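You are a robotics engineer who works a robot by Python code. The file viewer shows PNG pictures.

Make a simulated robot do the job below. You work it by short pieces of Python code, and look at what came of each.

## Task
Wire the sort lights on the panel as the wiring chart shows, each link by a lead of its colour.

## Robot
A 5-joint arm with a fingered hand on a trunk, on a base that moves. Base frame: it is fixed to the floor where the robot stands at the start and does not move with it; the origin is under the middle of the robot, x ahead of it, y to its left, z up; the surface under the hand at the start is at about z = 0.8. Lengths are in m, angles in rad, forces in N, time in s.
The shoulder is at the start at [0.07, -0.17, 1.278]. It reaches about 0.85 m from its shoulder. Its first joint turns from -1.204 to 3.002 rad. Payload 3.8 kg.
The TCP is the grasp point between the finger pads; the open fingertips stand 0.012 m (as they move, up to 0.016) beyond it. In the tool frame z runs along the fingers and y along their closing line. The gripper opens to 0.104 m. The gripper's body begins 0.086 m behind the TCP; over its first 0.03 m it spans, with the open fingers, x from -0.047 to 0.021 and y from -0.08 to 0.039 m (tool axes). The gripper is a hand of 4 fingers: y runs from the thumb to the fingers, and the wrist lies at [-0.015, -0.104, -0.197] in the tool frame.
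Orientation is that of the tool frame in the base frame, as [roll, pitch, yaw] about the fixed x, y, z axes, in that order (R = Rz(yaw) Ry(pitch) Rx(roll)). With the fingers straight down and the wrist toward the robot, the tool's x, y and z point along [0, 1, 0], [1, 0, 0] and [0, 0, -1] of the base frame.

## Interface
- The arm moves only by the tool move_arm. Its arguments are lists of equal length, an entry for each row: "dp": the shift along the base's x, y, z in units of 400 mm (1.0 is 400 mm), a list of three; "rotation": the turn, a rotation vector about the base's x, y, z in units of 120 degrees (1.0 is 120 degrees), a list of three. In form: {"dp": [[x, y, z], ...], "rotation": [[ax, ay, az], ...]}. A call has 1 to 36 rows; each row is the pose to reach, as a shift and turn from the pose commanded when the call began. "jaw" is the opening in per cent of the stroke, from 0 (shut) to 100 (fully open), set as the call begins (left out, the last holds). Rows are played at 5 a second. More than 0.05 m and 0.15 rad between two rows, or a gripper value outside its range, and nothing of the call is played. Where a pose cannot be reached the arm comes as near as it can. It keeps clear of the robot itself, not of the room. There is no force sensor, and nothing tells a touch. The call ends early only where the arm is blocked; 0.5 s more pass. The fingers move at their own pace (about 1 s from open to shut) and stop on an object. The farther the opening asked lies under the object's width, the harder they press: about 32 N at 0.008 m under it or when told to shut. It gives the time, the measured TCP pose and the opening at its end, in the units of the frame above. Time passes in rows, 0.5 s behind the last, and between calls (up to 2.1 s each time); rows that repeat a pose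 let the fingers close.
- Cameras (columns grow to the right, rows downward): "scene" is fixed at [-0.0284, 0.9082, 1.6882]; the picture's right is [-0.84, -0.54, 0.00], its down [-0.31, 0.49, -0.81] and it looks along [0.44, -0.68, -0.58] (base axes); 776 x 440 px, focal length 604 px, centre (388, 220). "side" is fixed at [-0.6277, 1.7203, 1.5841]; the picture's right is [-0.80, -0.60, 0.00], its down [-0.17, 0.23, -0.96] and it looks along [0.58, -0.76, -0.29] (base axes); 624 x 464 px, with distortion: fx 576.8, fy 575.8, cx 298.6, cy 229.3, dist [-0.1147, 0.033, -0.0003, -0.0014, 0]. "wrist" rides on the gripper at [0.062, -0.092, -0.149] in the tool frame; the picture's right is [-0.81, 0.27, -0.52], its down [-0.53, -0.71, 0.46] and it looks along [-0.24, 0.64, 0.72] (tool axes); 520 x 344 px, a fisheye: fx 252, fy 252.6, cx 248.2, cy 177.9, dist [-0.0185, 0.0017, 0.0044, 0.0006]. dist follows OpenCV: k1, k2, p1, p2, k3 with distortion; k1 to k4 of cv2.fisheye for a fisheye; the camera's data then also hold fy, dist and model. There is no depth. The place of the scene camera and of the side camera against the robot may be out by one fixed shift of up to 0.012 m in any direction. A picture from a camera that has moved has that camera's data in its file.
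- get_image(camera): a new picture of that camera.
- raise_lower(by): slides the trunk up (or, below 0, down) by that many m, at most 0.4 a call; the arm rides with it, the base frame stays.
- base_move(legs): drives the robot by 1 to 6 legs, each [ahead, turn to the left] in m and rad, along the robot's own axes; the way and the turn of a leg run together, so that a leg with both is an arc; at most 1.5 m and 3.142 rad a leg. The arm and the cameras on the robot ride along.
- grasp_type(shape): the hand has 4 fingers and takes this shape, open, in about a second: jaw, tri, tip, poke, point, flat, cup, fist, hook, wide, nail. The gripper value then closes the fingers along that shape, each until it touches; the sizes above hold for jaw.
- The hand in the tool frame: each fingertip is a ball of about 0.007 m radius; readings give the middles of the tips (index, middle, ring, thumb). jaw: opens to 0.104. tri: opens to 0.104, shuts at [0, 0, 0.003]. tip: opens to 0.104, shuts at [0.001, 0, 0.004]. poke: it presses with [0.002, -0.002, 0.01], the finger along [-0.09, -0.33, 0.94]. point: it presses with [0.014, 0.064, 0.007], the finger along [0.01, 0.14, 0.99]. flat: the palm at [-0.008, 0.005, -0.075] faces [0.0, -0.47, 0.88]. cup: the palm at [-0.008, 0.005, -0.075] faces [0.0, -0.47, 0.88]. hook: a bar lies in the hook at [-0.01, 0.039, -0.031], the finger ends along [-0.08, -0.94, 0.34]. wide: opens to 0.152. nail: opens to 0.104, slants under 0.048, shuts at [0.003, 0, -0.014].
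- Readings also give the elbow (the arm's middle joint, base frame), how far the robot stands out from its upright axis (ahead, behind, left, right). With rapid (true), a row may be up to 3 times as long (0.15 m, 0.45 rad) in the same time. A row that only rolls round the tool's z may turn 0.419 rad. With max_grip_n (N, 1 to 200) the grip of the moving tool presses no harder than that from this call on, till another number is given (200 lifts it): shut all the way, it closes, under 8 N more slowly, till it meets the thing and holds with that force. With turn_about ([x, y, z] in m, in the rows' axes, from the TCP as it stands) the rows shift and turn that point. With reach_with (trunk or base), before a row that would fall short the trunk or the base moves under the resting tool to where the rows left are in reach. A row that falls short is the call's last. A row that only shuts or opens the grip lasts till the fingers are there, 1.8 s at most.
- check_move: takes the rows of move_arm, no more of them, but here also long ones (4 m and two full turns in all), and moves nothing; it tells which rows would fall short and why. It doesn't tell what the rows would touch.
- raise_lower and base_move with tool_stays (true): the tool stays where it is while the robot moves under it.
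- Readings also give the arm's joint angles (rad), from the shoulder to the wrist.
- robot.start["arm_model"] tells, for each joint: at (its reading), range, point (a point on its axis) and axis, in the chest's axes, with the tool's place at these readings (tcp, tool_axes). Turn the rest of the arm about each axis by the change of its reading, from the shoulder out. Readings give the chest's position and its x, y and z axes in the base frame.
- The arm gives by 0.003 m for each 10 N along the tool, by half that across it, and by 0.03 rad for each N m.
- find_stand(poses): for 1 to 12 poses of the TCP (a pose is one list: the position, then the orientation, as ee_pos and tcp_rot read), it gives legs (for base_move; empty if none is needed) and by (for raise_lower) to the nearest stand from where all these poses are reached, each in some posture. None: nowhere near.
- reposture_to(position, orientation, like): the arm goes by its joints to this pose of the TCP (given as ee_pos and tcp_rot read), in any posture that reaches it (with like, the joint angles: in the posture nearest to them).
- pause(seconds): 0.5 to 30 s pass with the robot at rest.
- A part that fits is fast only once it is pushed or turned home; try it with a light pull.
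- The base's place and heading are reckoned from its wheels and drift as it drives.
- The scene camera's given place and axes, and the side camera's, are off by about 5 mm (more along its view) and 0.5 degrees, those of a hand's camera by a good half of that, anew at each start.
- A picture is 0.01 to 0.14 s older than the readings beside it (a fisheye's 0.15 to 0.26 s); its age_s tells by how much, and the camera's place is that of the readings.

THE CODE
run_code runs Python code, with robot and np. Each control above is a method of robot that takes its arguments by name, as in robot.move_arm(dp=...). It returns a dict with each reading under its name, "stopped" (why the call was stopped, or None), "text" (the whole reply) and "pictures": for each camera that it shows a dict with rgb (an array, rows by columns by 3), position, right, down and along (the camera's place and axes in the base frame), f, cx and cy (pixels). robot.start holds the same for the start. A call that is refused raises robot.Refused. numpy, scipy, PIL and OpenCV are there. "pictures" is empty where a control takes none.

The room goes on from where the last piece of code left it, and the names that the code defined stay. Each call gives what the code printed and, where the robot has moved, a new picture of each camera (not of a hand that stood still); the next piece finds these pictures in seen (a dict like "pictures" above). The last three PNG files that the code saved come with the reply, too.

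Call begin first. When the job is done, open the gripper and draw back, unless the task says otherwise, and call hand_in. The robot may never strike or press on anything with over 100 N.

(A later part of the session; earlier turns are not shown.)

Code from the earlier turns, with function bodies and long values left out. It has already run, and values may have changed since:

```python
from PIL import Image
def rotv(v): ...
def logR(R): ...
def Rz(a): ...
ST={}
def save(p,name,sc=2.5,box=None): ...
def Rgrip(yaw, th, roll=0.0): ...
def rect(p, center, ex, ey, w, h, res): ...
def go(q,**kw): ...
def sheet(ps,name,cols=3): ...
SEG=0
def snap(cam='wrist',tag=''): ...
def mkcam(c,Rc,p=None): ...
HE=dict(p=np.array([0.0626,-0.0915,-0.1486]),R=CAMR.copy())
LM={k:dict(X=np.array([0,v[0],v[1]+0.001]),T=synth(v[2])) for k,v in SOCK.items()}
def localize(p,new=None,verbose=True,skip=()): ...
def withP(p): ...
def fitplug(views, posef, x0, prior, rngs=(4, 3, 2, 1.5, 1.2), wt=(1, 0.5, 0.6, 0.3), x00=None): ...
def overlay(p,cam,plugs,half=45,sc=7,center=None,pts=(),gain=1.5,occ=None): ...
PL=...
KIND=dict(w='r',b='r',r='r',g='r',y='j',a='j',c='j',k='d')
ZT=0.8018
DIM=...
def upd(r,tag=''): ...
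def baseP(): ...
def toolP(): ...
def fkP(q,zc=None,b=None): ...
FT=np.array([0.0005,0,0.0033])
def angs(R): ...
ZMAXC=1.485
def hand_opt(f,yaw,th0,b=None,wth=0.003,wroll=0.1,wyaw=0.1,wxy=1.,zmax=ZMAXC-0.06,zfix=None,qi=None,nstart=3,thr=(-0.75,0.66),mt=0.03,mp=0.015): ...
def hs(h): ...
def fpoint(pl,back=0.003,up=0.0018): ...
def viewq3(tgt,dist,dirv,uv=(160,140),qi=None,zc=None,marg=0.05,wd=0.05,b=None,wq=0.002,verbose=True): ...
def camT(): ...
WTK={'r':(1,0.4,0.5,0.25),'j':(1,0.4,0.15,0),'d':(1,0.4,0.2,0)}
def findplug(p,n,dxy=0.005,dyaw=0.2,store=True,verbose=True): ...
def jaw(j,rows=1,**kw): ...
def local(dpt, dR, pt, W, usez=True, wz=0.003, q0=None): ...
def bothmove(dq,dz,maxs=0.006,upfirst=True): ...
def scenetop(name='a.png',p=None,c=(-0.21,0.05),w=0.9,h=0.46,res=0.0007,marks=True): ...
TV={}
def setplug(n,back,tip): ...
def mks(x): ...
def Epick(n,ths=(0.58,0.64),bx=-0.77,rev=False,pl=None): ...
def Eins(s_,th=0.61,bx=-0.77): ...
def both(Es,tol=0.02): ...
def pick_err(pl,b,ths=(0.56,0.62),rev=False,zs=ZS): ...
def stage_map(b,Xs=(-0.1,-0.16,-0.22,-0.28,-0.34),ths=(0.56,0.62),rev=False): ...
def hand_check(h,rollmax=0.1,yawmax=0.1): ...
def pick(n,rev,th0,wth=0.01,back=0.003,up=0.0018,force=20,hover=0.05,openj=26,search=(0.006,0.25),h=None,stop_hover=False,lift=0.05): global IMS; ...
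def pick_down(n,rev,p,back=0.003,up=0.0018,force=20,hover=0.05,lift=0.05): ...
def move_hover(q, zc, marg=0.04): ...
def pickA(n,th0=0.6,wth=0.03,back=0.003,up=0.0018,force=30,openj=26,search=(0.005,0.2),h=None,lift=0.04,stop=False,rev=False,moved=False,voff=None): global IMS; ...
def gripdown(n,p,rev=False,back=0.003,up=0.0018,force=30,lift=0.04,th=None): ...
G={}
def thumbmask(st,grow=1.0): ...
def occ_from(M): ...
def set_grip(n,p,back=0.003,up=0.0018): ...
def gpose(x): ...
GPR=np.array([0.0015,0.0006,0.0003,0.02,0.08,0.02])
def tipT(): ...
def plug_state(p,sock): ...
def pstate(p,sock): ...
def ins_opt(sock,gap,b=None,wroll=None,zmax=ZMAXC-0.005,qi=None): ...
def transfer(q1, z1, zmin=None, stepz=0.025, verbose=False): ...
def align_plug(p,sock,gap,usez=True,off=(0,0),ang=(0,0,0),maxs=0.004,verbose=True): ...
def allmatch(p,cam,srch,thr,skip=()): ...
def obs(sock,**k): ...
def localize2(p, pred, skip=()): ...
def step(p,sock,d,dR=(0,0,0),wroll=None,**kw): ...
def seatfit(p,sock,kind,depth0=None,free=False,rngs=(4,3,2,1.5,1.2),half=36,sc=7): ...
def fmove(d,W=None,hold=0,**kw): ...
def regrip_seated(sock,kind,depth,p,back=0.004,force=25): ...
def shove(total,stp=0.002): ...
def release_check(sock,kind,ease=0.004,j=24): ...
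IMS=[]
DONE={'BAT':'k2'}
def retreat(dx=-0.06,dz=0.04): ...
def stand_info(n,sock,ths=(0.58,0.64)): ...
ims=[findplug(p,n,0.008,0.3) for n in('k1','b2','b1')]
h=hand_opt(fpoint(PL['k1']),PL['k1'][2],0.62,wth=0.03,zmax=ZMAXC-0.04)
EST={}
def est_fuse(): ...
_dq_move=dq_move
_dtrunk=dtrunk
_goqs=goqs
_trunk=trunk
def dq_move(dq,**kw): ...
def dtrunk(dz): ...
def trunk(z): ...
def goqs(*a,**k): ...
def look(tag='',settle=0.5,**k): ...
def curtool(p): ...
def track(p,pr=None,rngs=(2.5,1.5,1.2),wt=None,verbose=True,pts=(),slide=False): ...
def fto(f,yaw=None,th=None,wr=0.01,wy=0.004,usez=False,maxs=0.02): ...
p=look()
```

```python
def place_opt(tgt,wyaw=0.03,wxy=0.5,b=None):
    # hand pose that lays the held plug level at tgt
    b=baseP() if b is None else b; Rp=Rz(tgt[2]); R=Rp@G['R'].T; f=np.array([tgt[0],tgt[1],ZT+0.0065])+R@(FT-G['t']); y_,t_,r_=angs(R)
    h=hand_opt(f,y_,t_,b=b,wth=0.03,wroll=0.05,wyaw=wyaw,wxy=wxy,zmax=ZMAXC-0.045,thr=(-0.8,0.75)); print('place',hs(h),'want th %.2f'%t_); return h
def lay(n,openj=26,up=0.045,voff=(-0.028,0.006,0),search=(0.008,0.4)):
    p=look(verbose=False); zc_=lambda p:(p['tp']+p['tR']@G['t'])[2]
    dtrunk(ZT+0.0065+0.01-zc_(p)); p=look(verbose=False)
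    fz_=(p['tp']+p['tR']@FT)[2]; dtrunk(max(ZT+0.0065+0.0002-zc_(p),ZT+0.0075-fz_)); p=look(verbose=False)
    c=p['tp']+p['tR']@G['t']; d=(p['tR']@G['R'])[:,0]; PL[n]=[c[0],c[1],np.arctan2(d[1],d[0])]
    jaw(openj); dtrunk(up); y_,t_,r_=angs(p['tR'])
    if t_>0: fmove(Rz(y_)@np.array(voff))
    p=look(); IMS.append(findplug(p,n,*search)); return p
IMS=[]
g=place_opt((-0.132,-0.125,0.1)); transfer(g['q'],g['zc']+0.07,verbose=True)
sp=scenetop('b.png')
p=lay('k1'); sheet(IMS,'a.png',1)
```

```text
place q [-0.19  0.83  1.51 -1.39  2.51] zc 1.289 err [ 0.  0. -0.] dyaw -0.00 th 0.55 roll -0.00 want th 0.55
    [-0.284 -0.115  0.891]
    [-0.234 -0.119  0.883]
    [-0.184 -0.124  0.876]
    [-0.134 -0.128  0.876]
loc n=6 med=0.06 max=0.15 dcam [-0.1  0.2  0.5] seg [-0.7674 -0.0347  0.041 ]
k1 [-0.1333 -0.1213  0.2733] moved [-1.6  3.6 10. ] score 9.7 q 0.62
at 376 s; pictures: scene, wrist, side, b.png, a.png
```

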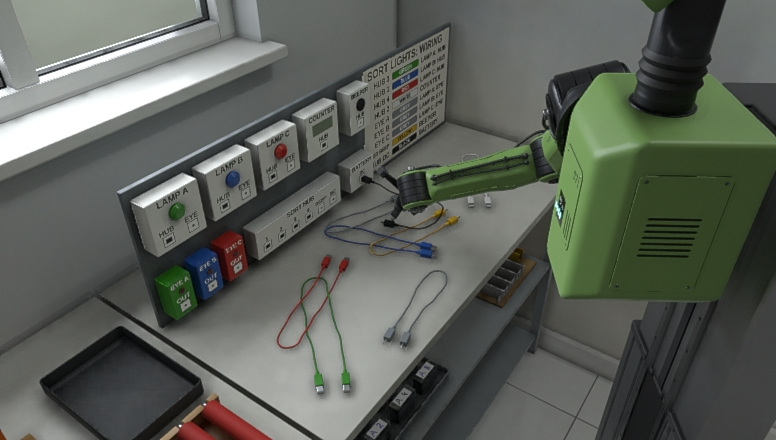

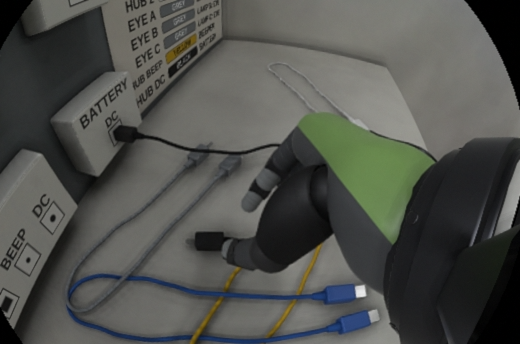

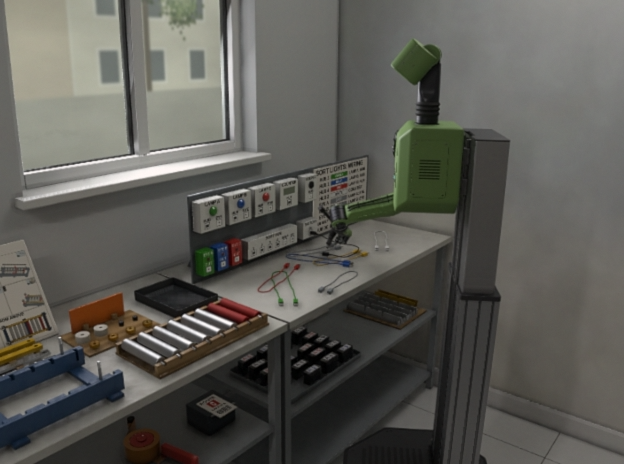

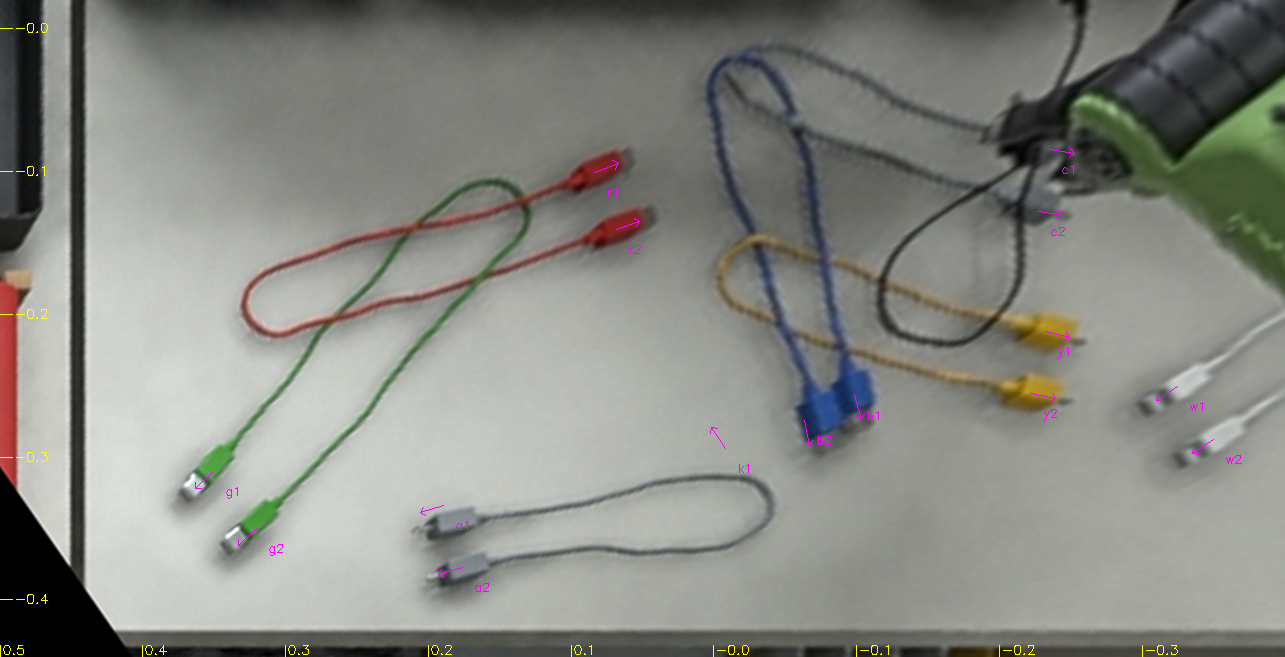

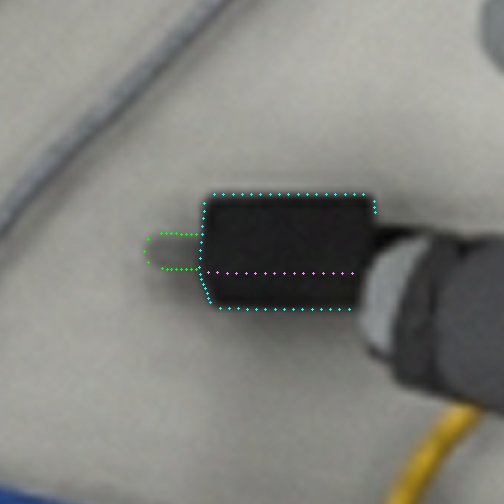

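```python
def obs(sock,**k):
    p=look(skip=k.pop('skip',()),verbose=False); IMS.append(track(p,pts=[LM[sock]['X']],**k)); print(pstate(p,sock),'n',len(p.get('O',[])) if p['ok'] else 0); return p
def approach(sock,gap0=0.028,transfer_=True,final=0.0015):
    if transfer_:
        q1,z1=ins_opt(sock,gap0); transfer(q1,z1)
    p=obs(sock)
    ang=(-0.012,0,0) if G['kind']=='r' else (0,0,0)
    align_plug(p,sock,0.012,ang=ang); p=obs(sock)
    e,a=plug_state(p,sock)
    if np.abs(a[1:]).max()>0.025 or (G['kind']=='r' and abs(a[0]-ang[0])>0.02): align_plug(p,sock,0.010,ang=ang); p=obs(sock)
    align_plug(p,sock,0.004,usez=False); p=obs(sock)
    for i in range(2):
        align_plug(p,sock,final,usez=False); p=obs(sock); e,a=plug_state(p,sock)
        if np.abs(e[1:]).max()<0.0004: break
    return p
p=pickA('k1',th0=0.63,force=12,lift=0.04); set_grip('k1',ST['gp']); im0=track(p)
if abs(np.arcsin(G['R'][1,0]))<0.07:
    IMS=[im0]; p=approach('HD'); sheet(IMS,'b.png')
```

```text
pick k1 q [-0.46  1.    1.64 -1.08  2.61] zc 1.271 err [ 0. -0.  0.] dyaw 0.00 th 0.63 roll 0.00
loc n=8 med=0.03 max=0.14 dcam [0.6 0.2 0.6] seg [-0.7674 -0.0347  0.041 ]
k1 [-0.1336 -0.1213  0.2757] moved [-0.3 -0.   0.1] score 9.4 q 0.57
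  align d [26.3  1.6  0. ] dR [-13.  -4.   4.] dz 0.0 left [-0. -4. -0.]
err(along,left,up) [ 0.4  0.2 19.2] dyaw -0.003 th 0.62 roll 0.003
err(along,left,up) [0.  0.6 0.6] dyaw -0.003 th 0.63 roll 0.003
k1 [-0.1335 -0.1214  0.3007] moved [ 0.1 -0.1  1.4] score 0.0 q 0.45
grip 0.0181 [0.0002, 0.0149, 0.0035] [0.0012, -0.0181, 0.0027]
k1 [-0.1343 -0.1183  0.327 ] moved [-0.7  3.1  2.9] score 5.6 q 0.54
grip 0.0122
grip: pinch in plug frame [-3.6 -2.2  2.6] yaw in hand 0.047 q 0.62
  inhand d(mm) [-0.3 -0.8  0.1] rot(deg r,p,y) [-0.1  1.  -0. ] q 0.62
ins HD q [ 0.12  0.87  1.61 -1.64  2.34] zc 1.204 err [-0. -0.  0.] [0. 0. 0.] [(0.06, 'ring'), (0.063, 'thumb'), (0.576, 'upper')]
  inhand d(mm) [-0.1 -0.8  0.1] rot(deg r,p,y) [-0.1 -2.  -0.8] q 0.58
tip(x,y,z) [-28.36  -0.46   1.25]  roll,pitch,yaw [ 0.1 -2.5 -0.8] n 10
  move [16.4  0.5 -1.2] dz -6.7 left deg [0. 0. 0.]
  inhand d(mm) [-0.  -0.8  0.1] rot(deg r,p,y) [-0.1 -2.  -0.8] q 0.63
tip(x,y,z) [-12.05   0.71   0.91]  roll,pitch,yaw [ 0.1 -0.3 -0.1] n 7
  move [ 8.  -0.7 -0.9] dz 0.0 left deg [0.6 0.  0. ]
  inhand d(mm) [-0.  -0.8  0.1] rot(deg r,p,y) [-0.1 -1.8 -0.9] q 0.59
tip(x,y,z) [-4.06  0.99 -0.09]  roll,pitch,yaw [0.6 0.2 0.4] n 7
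  move [ 2.6 -1.   0.1] dz 0.0 left deg [0.9 0.  0. ]
  inhand d(mm) [-0.1 -0.8  0.1] rot(deg r,p,y) [-0.1 -2.1 -0.8] q 0.57
tip(x,y,z) [-1.54 -0.74  0.44]  roll,pitch,yaw [ 0.9 -0.5 -0. ] n 4
  move [ 0.   0.7 -0.4] dz 0.0 left deg [0.9 0.  0. ]
  inhand d(mm) [-0.  -0.9  0.1] rot(deg r,p,y) [-0.1 -1.9 -0.7] q 0.59
tip(x,y,z) [-1.34  0.29 -0.21]  roll,pitch,yaw [0.9 0.2 0.2] n 3
at 403 s; pictures: scene, wrist, side, a.png, b.png
```

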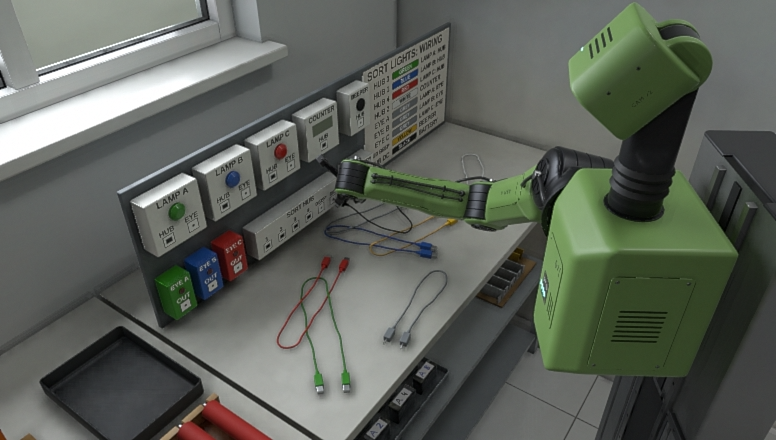

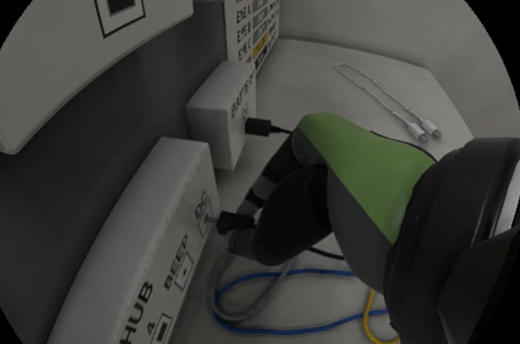

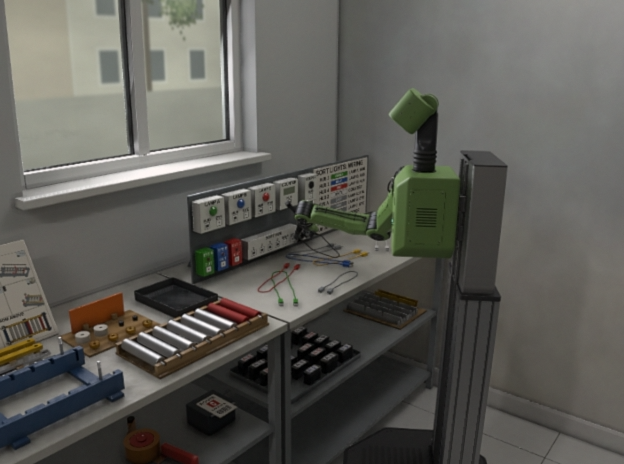

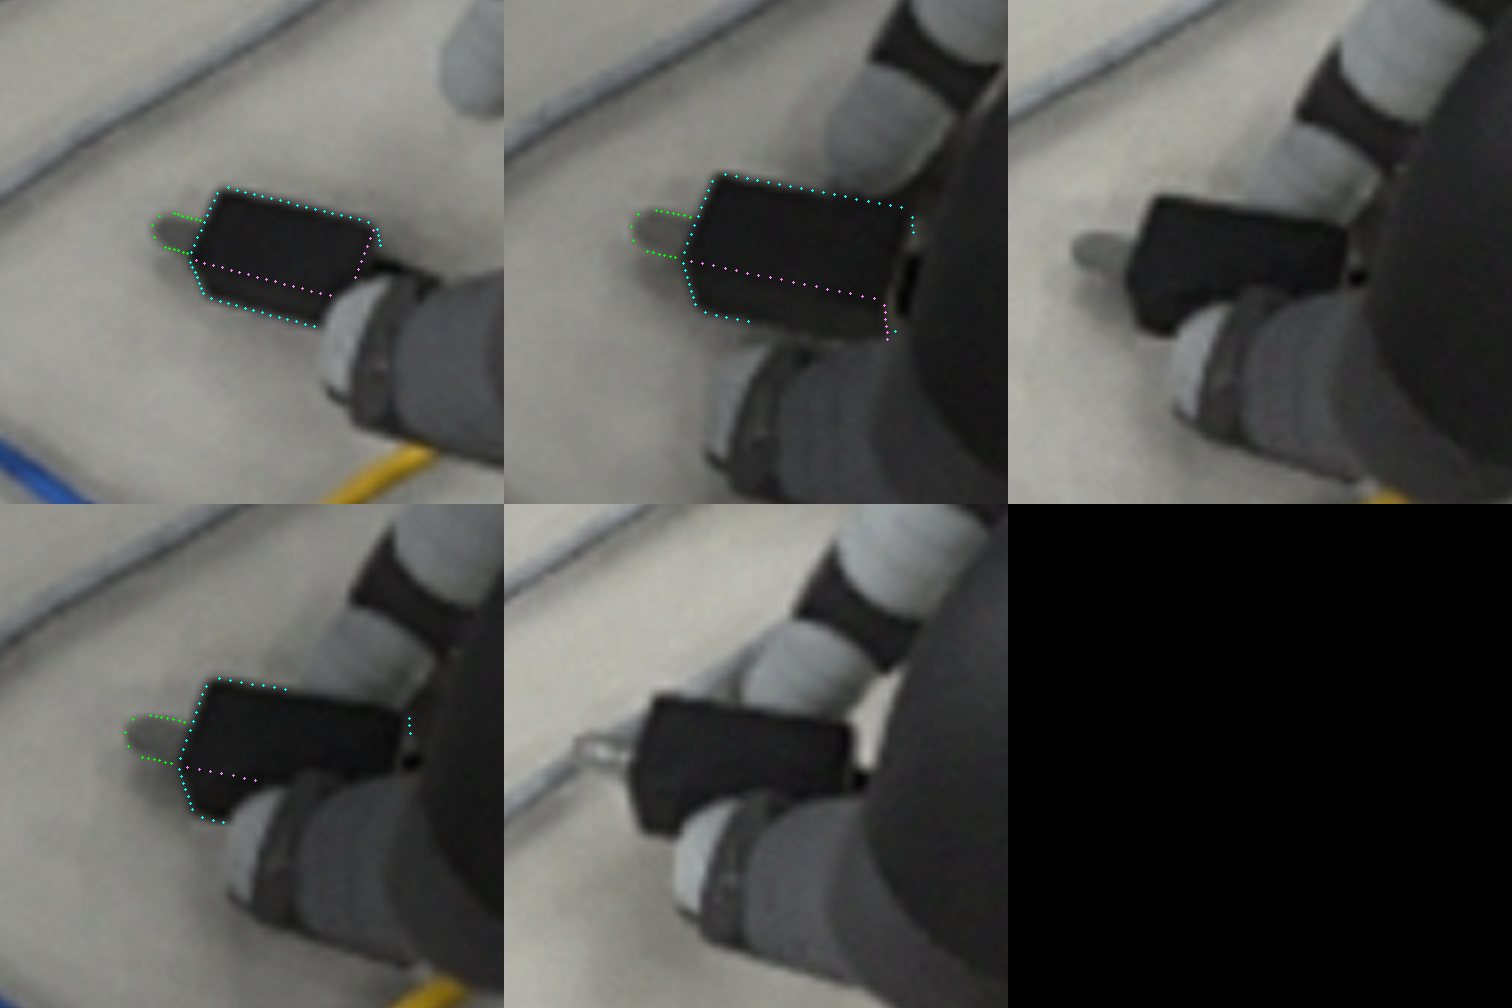

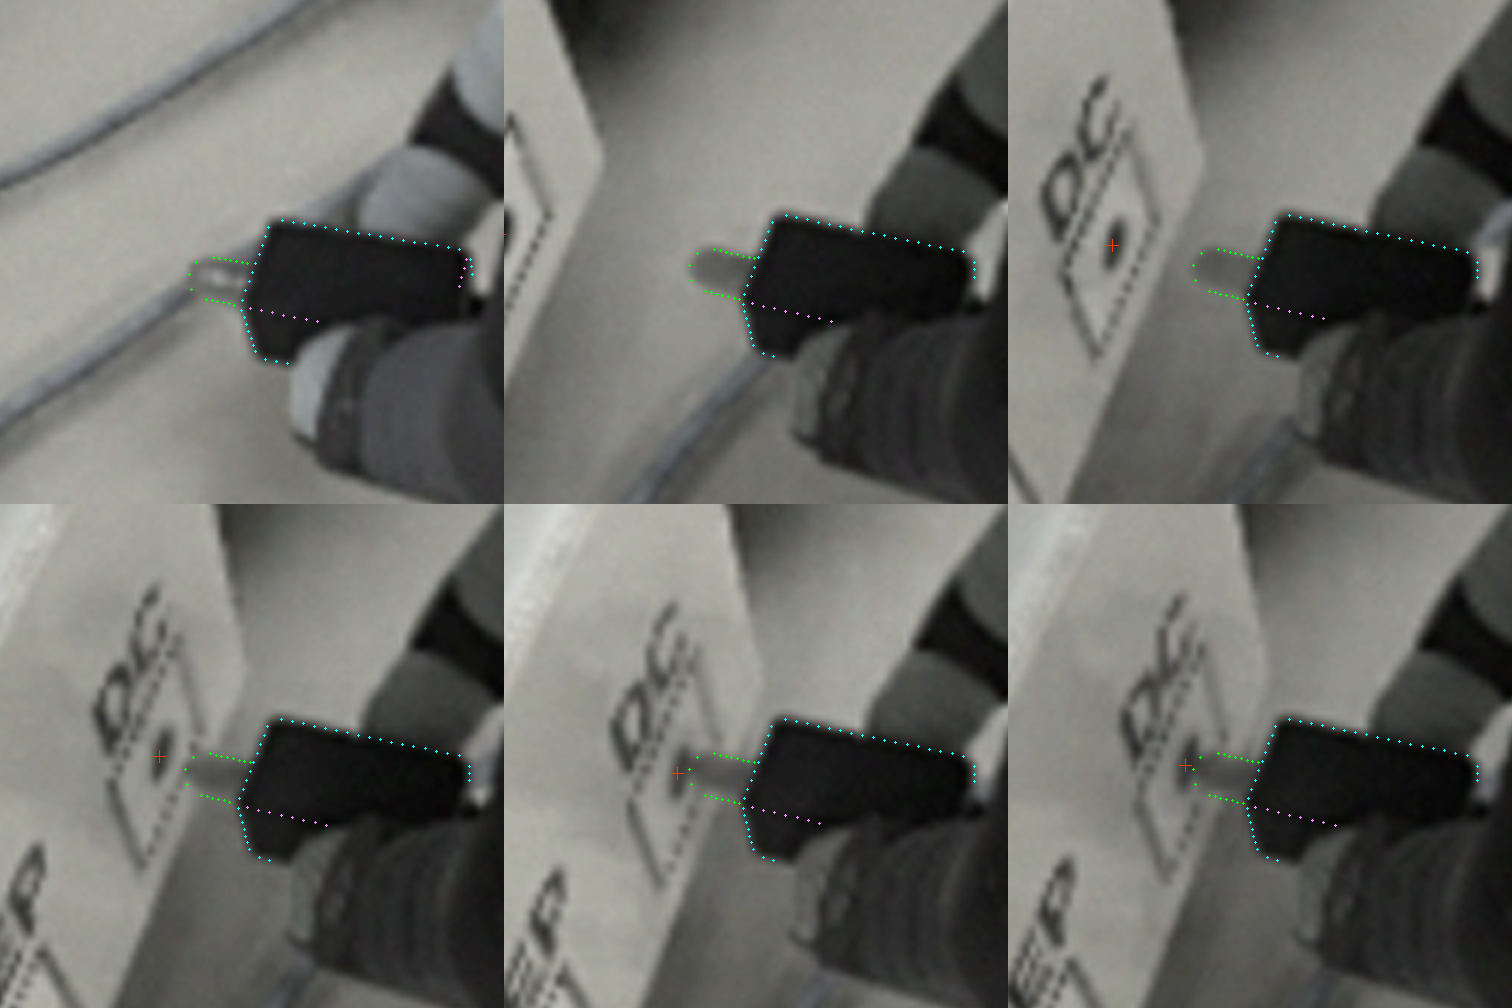

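```python
def jaw(j,rows=None,**kw):
    rows=rows or (6 if j==0 else 1)
    return upd(robot.move_arm(dp=[[0,0,0]]*rows,rotation=[[0,0,0]]*rows,jaw=j,**kw),'jaw')
def step(p,sock,d,dR=(0,0,0),wroll=None,show=True,**kw):
    W=np.diag([(0.05 if G['kind']=='r' else 0.01) if wroll is None else wroll,0.05,0.05])
    dq,dz,er,ep=local(np.array(d,float),np.array(dR,float),tipT(),W,False)
    a,A=fkP(ST['q']);b_,B_=fkP(ST['q']+dq); D_=B_@A.T; pred=(p['tp']+b_-a,D_@p['tR'])
    dq_move(dq,hold=1,**kw); upd(robot.pause(seconds=0.5)); pn=snap(tag='ins'); n,e=localize2(pn,pred,skip=(sock,))
    lag=pn['tp']+pn['tR']@tipT()-pred[0]-pred[1]@tipT(); G['cmd']=G.get('cmd',0)+d[0]
    im=track(pn,pr=np.array([0.004,0.0008,0.0002,0.02,0.04,0.04]),rngs=(4,2.5,1.5,1.2),pts=[LM[sock]['X']],verbose=False); dx=G['x']-G['xref']
    if show: IMS.append(im)
    print('cmd %.1f n %d lag %s | inhand %s %s q %.2f | %s'%(G['cmd']*1000,n,(lag*1000).round(1),(dx[:3]*1000).round(1),np.degrees(dx[3:]).round(1),G['q'],pstate(pn,sock))); return pn
def enter(p,sock,n=3,stp=0.0025):
    G['xref']=G['x'].copy(); G['cmd']=plug_state(p,sock)[0][0]
    for i in range(n):
        p=step(p,sock,[stp,0,0]); dx=G['x']-G['xref']
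        if dx[0]<-0.0022 or abs(dx[4])>0.1 or abs(dx[5])>0.1: print('STOP: plug moved in the hand'); return p,False
    return p,plug_state(p,sock)[0][0]>0.0022
def press(p,sock,over=0.008,force=27):
    kind=G['kind']; jaw(0,rows=3,max_grip_n=force); goal=DIM[kind]['tl']-0.0006+over; n=int(np.ceil((goal-G['cmd'])/0.003)); d=(goal-G['cmd'])/n
    for i in range(n):
        p=step(p,sock,[d,0,0],show=(i>=n-2)); dx=G['x']-G['xref']
        if abs(dx[4])>0.2 or abs(dx[5])>0.2: print('STOP: plug turned'); return p
    p=release_check(sock,kind,0.0065); DONE[sock]=G['n']; PL.pop(G['n'],None); return p
IMS=[]; p,ok=enter(p,'HD'); print(ok)
if ok: p=press(p,'HD')
sheet(IMS,'a.png')
```

```text
cmd 1.2 n 4 lag [-0.4  0.1 -0.4] | inhand [-0.2 -0.2 -0. ] [-0.1  0.4 -1.1] q 0.56 | tip(x,y,z) [ 0.56 -0.31 -0.78]  roll,pitch,yaw [ 1.   0.7 -0.9]
cmd 3.7 n 4 lag [-0.2 -0.5  0.3] | inhand [-0.8 -0.5 -0. ] [-0.1  1.5  0.4] q 0.60 | tip(x,y,z) [ 2.14 -0.45 -0.98]  roll,pitch,yaw [1.2 1.7 0.5]
cmd 6.2 n 4 lag [-0.8  0.1 -0.3] | inhand [-1.8 -0.5  0. ] [-0.1  0.5  0.5] q 0.58 | tip(x,y,z) [ 2.85 -0.39 -0.74]  roll,pitch,yaw [1.3 0.8 0.7]
True
cmd 9.0 n 4 lag [-0.8  0.2  0.2] | inhand [-2.5 -0.9  0. ] [-0.1  0.5  0.6] q 0.60 | tip(x,y,z) [ 4.16 -0.46 -0.51]  roll,pitch,yaw [1.6 0.9 0.8]
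cmd 11.8 n 3 lag [-1.  -0.4  0.7] | inhand [-2.9 -0.8  0. ] [0.  1.3 1.4] q 0.59 | tip(x,y,z) [ 5.55 -0.41 -0.12]  roll,pitch,yaw [2.  1.7 1.5]
cmd 14.6 n 1 lag [ 0.  0. -0.] | inhand [-2.5 -0.8  0. ] [-0.1  0.8  0.5] q 0.59 | tip(x,y,z) [ 8.74 -0.76  0.08]  roll,pitch,yaw [2.2 1.2 0.6]
cmd 17.4 n 0 lag [ 0.  0. -0.] | inhand [-2.9 -0.7  0. ] [-0.1  1.1  0.7] q 0.60 | tip(x,y,z) [11.17 -0.59 -0.09]  roll,pitch,yaw [2.4 1.5 0.8]
loc n=7 med=0.07 max=0.15 dcam [-0.1 -0.6 -0.6] seg [-0.7675 -0.0346  0.0411]
seat HD depth 9.2 of 10.0 (gap 0.8) yz [-0.1 -0. ] rpy [ 2.1 -0.3 -0.6] q 0.52
at 417 s; pictures: scene, wrist, side, a.png
```

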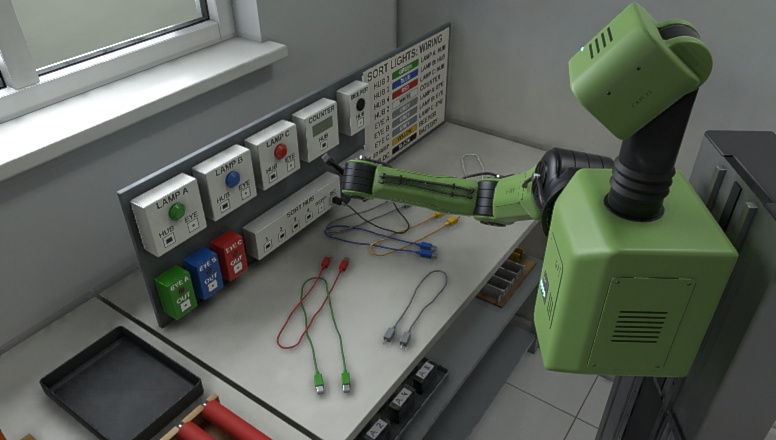

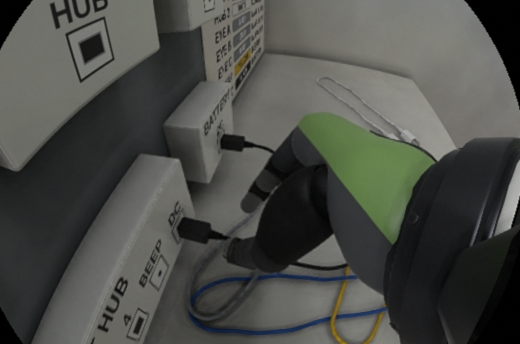

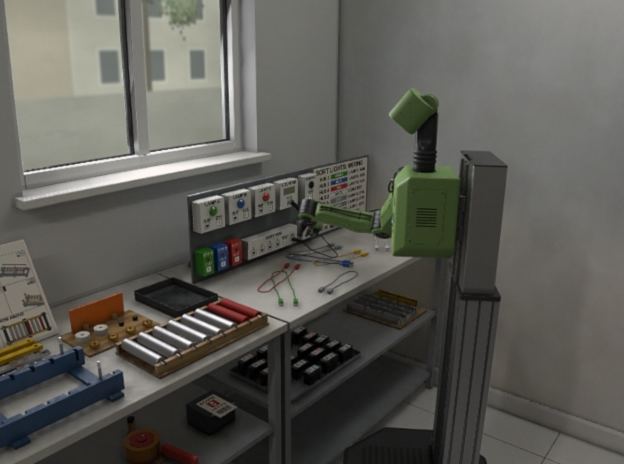

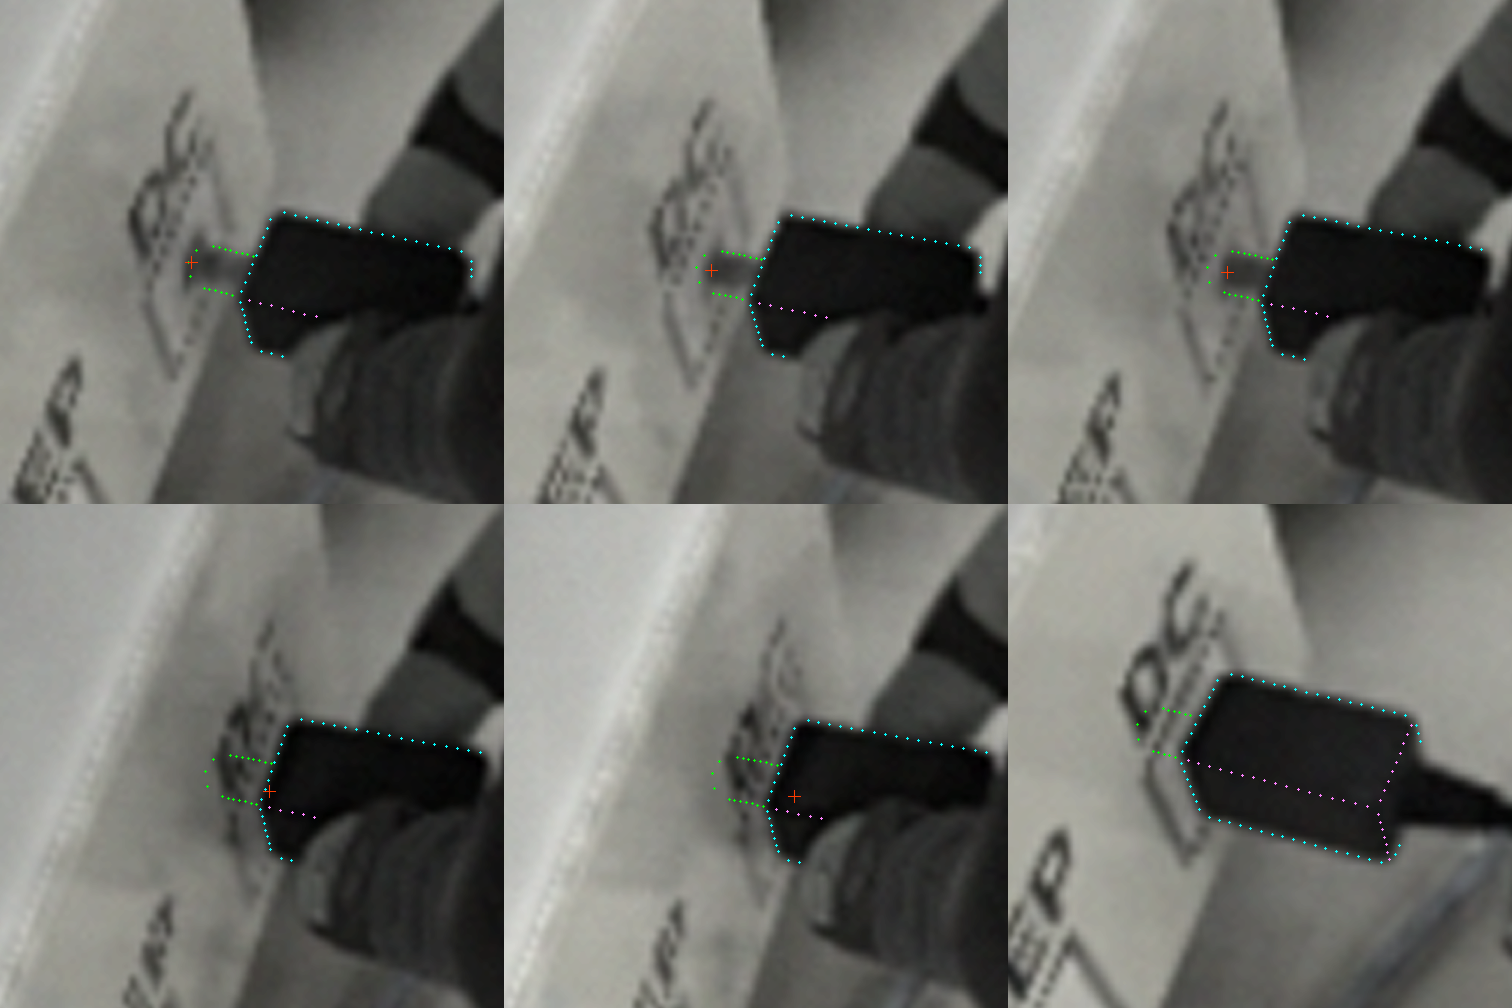

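```python
retreat(-0.05,0.05); trunk(1.36)
q=viewq3([-0.17,-0.2,ZT],0.27,[0.4,-0.1,-1],uv=(150,170),qi=[0,0.6,1.6,-1.0,0.5],marg=0.08); go(q); p=look()
def wtop(p,c,w=0.4,h=0.4,res=0.0004,name='b.png',gain=1.5):
    im=np.clip(rect(withP(p),[c[0],c[1],ZT+0.0065],[0,-1,0],[-1,0,0],w,h,res)*gain,0,255).astype(np.uint8); TV.update(c=c,res=res,W=im.shape[1],H=im.shape[0]); Image.fromarray(im).save(name)
sp=scenetop(); wtop(p,(-0.19,-0.17))
```

```text
view q [-0.92  1.4   1.78 -0.57 -0.52] tcp [-0.178 -0.128  0.912] cam [-0.328 -0.158  1.016] pix [148. 158.] [(0.08, 'tip'), (0.166, 'tip'), (0.467, 'upper')]
loc n=3 med=0.04 max=0.08 dcam [ 0.2 -0.  -0.6] seg [-0.7675 -0.0348  0.0413]
at 430 s; pictures: scene, wrist, side, a.png, b.png
```

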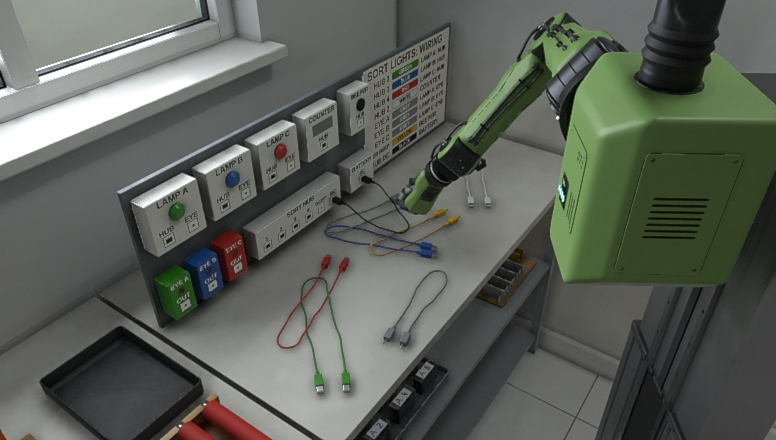

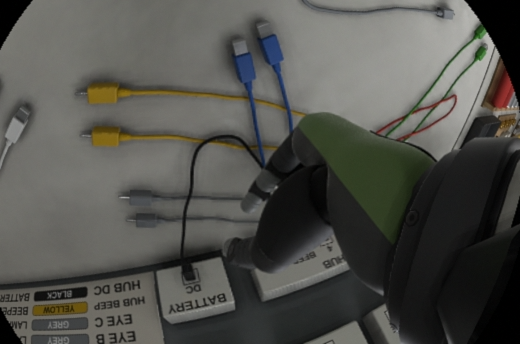

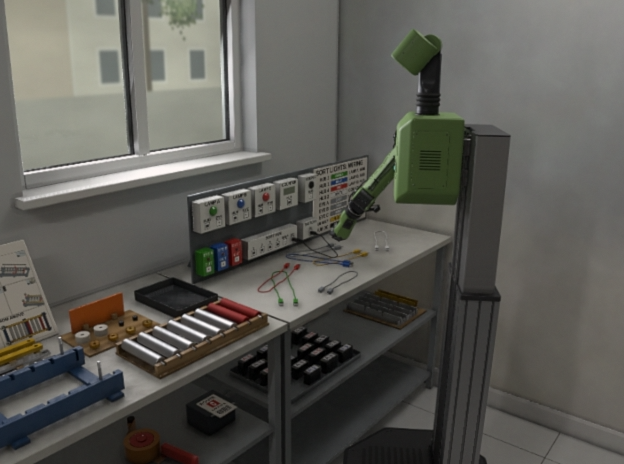

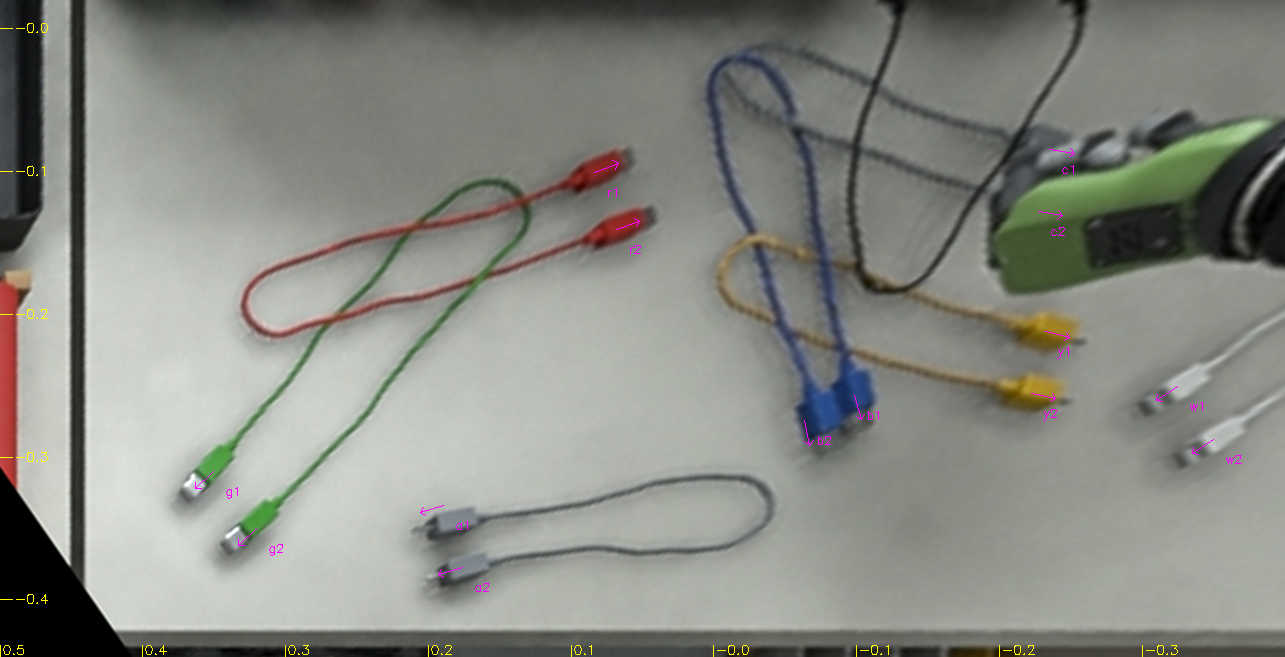

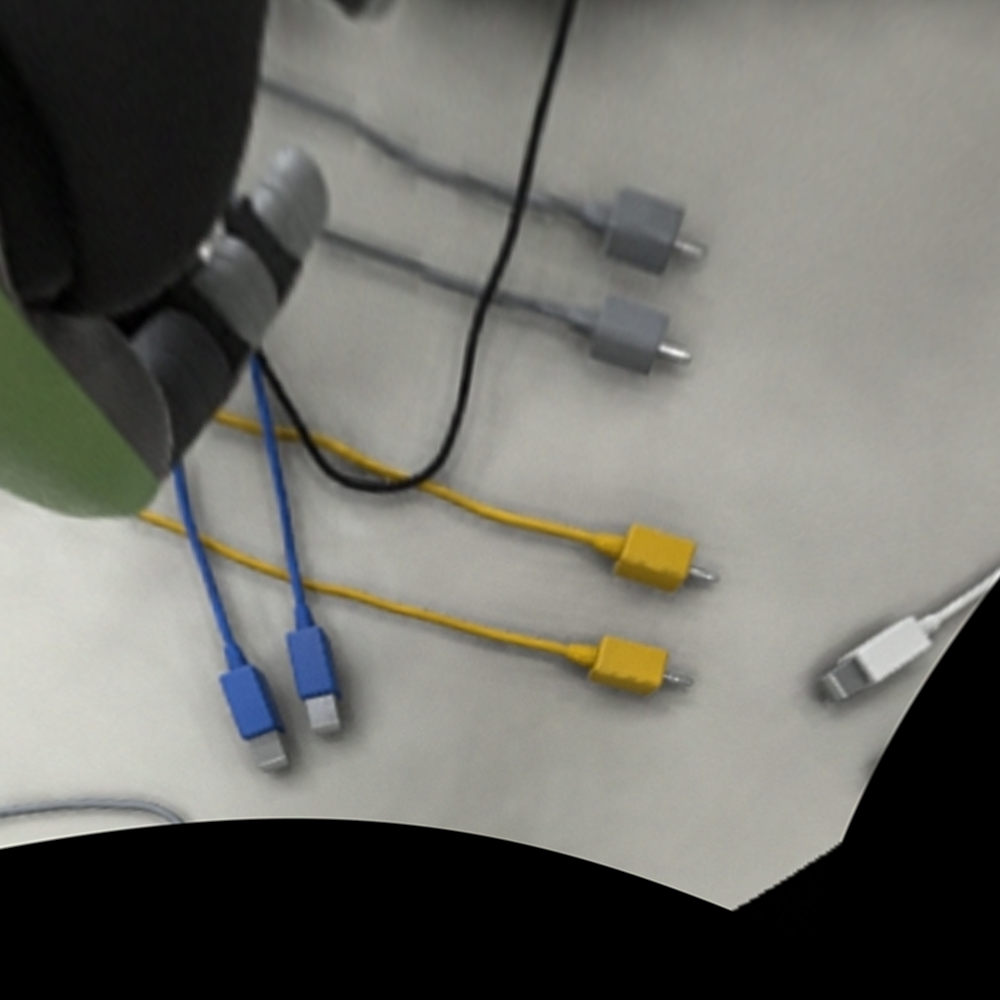

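```python
setplug('b2',(238,668),(272,768)); setplug('b1',(306,628),(324,730)); setplug('c1',(606,220),(706,252)); setplug('c2',(592,325),(692,357))
ims=[findplug(p,n,0.006,0.2) for n in('y1','y2','b1','b2','c1','c2')]; sheet(ims,'a.png')
def regrasp_plan(n,tgt,th0s=(-0.6,-0.45,-0.3,-0.1),rev=True,b=None):
    dy=np.pi if rev else 0; out=[]
    for th0 in th0s:
        h=hand_opt(fpoint(PL[n]),PL[n][2]+dy,th0,wth=0.01,zmax=ZMAXC-0.04,b=b)
        g=hand_opt(fpoint(tgt),tgt[2]+dy,h['th'],wth=0.02,wroll=0.04,wyaw=0.015,wxy=0.3,zmax=ZMAXC-0.045,b=b)
        print('pick ',hs(h));print('   place',hs(g)); out.append((h,g))
    return out
RP=regrasp_plan('y2',(-0.2,0.055,0.3))
```

```text
b2 [-0.272 -0.07  -2.814]
b1 [-0.256 -0.095 -2.967]
c1 [-0.082 -0.226 -1.88 ]
c2 [-0.124 -0.22  -1.88 ]
y1 [-0.2139 -0.2316 -1.868 ] moved [-1.8  0.2 -4.1] score 11.0 q 0.59
y2 [-0.2566 -0.221  -1.8147] moved [-1.4  1.3 -0.5] score 10.7 q 0.59
b1 [-0.2567 -0.0956 -2.9357] moved [-1.  -0.7  1.8] score 10.5 q 0.48
b2 [-0.2721 -0.0713 -2.7773] moved [-0.6 -1.2  2.1] score 10.3 q 0.49
c1 [-0.0833 -0.2274 -1.9399] moved [-1.  -1.6 -3.4] score 8.5 q 0.49
c2 [-0.1248 -0.2215 -1.9038] moved [-0.6 -1.4 -1.3] score 6.3 q 0.37
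pick  q [-0.61  0.99  1.59 -1.13  1.15] zc 1.328 err [ 0. -0.  0.] dyaw -0.00 th -0.60 roll 0.00
   place q [-0.79  1.4   1.77  0.21  0.12] zc 1.231 err [-1.  -0.6  0. ] dyaw -0.08 th -0.70 roll -0.01
pick  q [-0.58  0.92  1.44 -0.89  1.19] zc 1.370 err [-0.  0. -0.] dyaw 0.00 th -0.45 roll -0.00
   place q [-0.79  1.4   1.79  0.15  0.2 ] zc 1.233 err [-2.1 -1.2  0. ] dyaw -0.16 th -0.66 roll -0.03
pick  q [-0.48  0.82  1.2  -0.6   1.16] zc 1.422 err [-0.  0. -0.] dyaw 0.00 th -0.30 roll -0.00
   place q [-0.79  1.4   1.81  0.11  0.28] zc 1.235 err [-3.2 -2.   0. ] dyaw -0.23 th -0.61 roll -0.05
pick  q [-0.42  0.77  1.07 -0.46  1.13] zc 1.445 err [-0.  0. -0.] dyaw -0.00 th -0.24 roll -0.00
   place q [-0.79  1.4   1.81  0.1   0.31] zc 1.235 err [-3.7 -2.2  0. ] dyaw -0.26 th -0.59 roll -0.06
at 430 s; pictures: a.png
```

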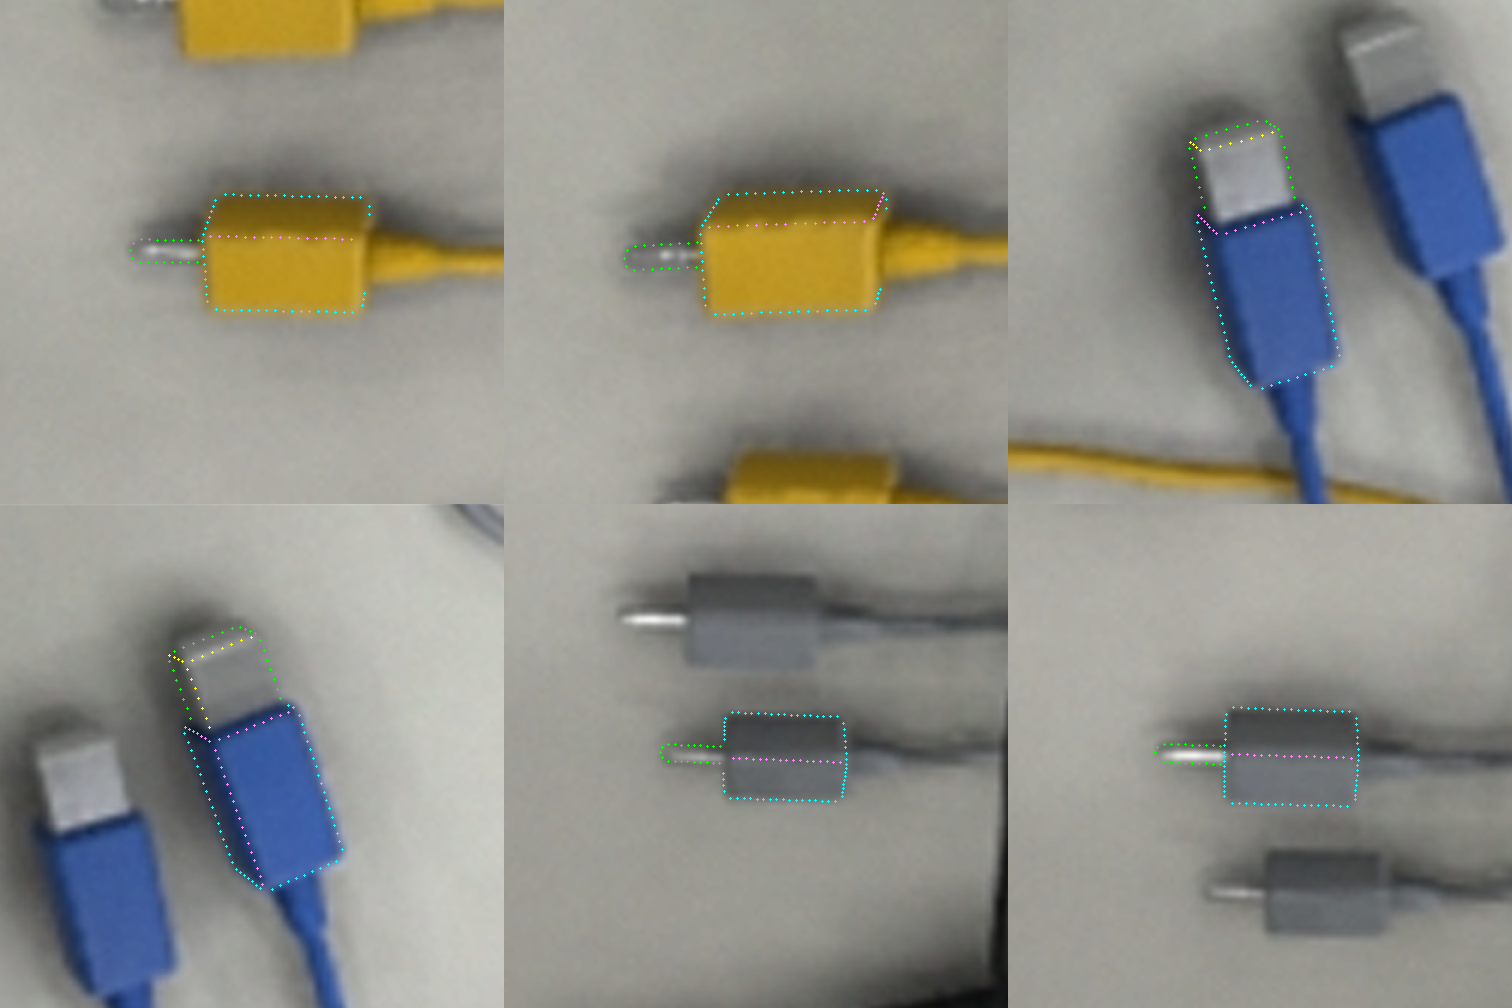

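```python
def set_grip_rev(n,p):
    tp,tR=p['tp'],p['tR']; x=PL[n]; G.clear(); G.update(n=n,kind=KIND[n[0]],R0=tR.T@Rz(x[2]),t0=tR.T@(np.array([x[0],x[1],ZT+0.0065])-tp),x=np.zeros(6))
    G['t0'][1]=-0.0005; G['piv']=G['R0'].T@(FT-G['t0']); G['R'],G['t']=G['R0'],G['t0']
def restage(n,wps,th0=-0.55,rev=True,lift=0.07,lastlift=0.035,h=None,search=(0.006,0.25),openj=26,wyaw=0.015):
    p=pickA(n,th0=th0,wth=0.01,force=12,rev=rev,lift=0.02,h=h,search=search,openj=openj); set_grip_rev(n,ST['gp'])
    w=ST['r']['grip_width']
    if not 0.006<w<0.017: raise Exception('grip width %.4f'%w)
    dtrunk(min(lift-0.02,ZMAXC-ST['cp'][2]))
    return restage2(n,wps,lift,lastlift,wyaw)
def restage2(n,wps,lift=0.07,lastlift=0.035,wyaw=0.015):
    for i,t in enumerate(wps):
        g=place_opt(t,wyaw=wyaw,wxy=0.3); transfer(g['q'],min(ZMAXC,g['zc']+(lastlift if i==len(wps)-1 else lift)))
    p=lay(n,search=(0.012,0.7)); sheet(IMS,'b.png'); scenetop(); return p
p=restage('y2',[(-0.32,0.0,0.35),(-0.2,0.055,0.3)])
```

```text
pick y2 q [-0.61  0.97  1.55 -1.05  1.17] zc 1.342 err [ 0. -0.  0.] dyaw -0.00 th -0.55 roll 0.00
localize: too few 2
y2 [-0.2572 -0.2201 -1.7852] moved [-0.6  0.9  1.7] score 11.1 q 0.50
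  align d [-0.8  0.4  0. ] dR [ 0.  1. 27.] dz 0.0 left [  0. -14.  -0.]
localize: too few 2
err(along,left,up) [ 0.1 -0.1 18.4] dyaw -0.000 th -0.54 roll 0.001
localize: too few 2
err(along,left,up) [0.2 0.1 0. ] dyaw -0.000 th -0.54 roll 0.002
y2 [-0.2572 -0.2219 -1.8464] moved [ 0.  -1.8 -3.5] score 0.0 q 0.57
grip 0.0103 [0.0011, 0.011, 0.0043] [-0.0001, -0.0131, 0.0034]
localize: too few 2
localize: too few 2
grip 0.0103
place q [-1.05  1.33  1.74  0.37 -0.06] zc 1.300 err [-0. -0.  0.] dyaw -0.00 th -0.54 roll 0.00 want th -0.54
place q [-0.79  1.4   1.81  0.12  0.21] zc 1.235 err [-2.5 -1.5  0. ] dyaw -0.18 th -0.65 roll -0.02 want th -0.54
loc n=6 med=0.05 max=0.08 dcam [-0.1  0.8 -0.4] seg [-0.7678 -0.0346  0.042 ]
y2 [-0.216   0.0508  0.4301] moved [-13.3  -2.2  17.6] score 2.4 q 0.10
at 473 s; pictures: scene, wrist, side, b.png, a.png
```

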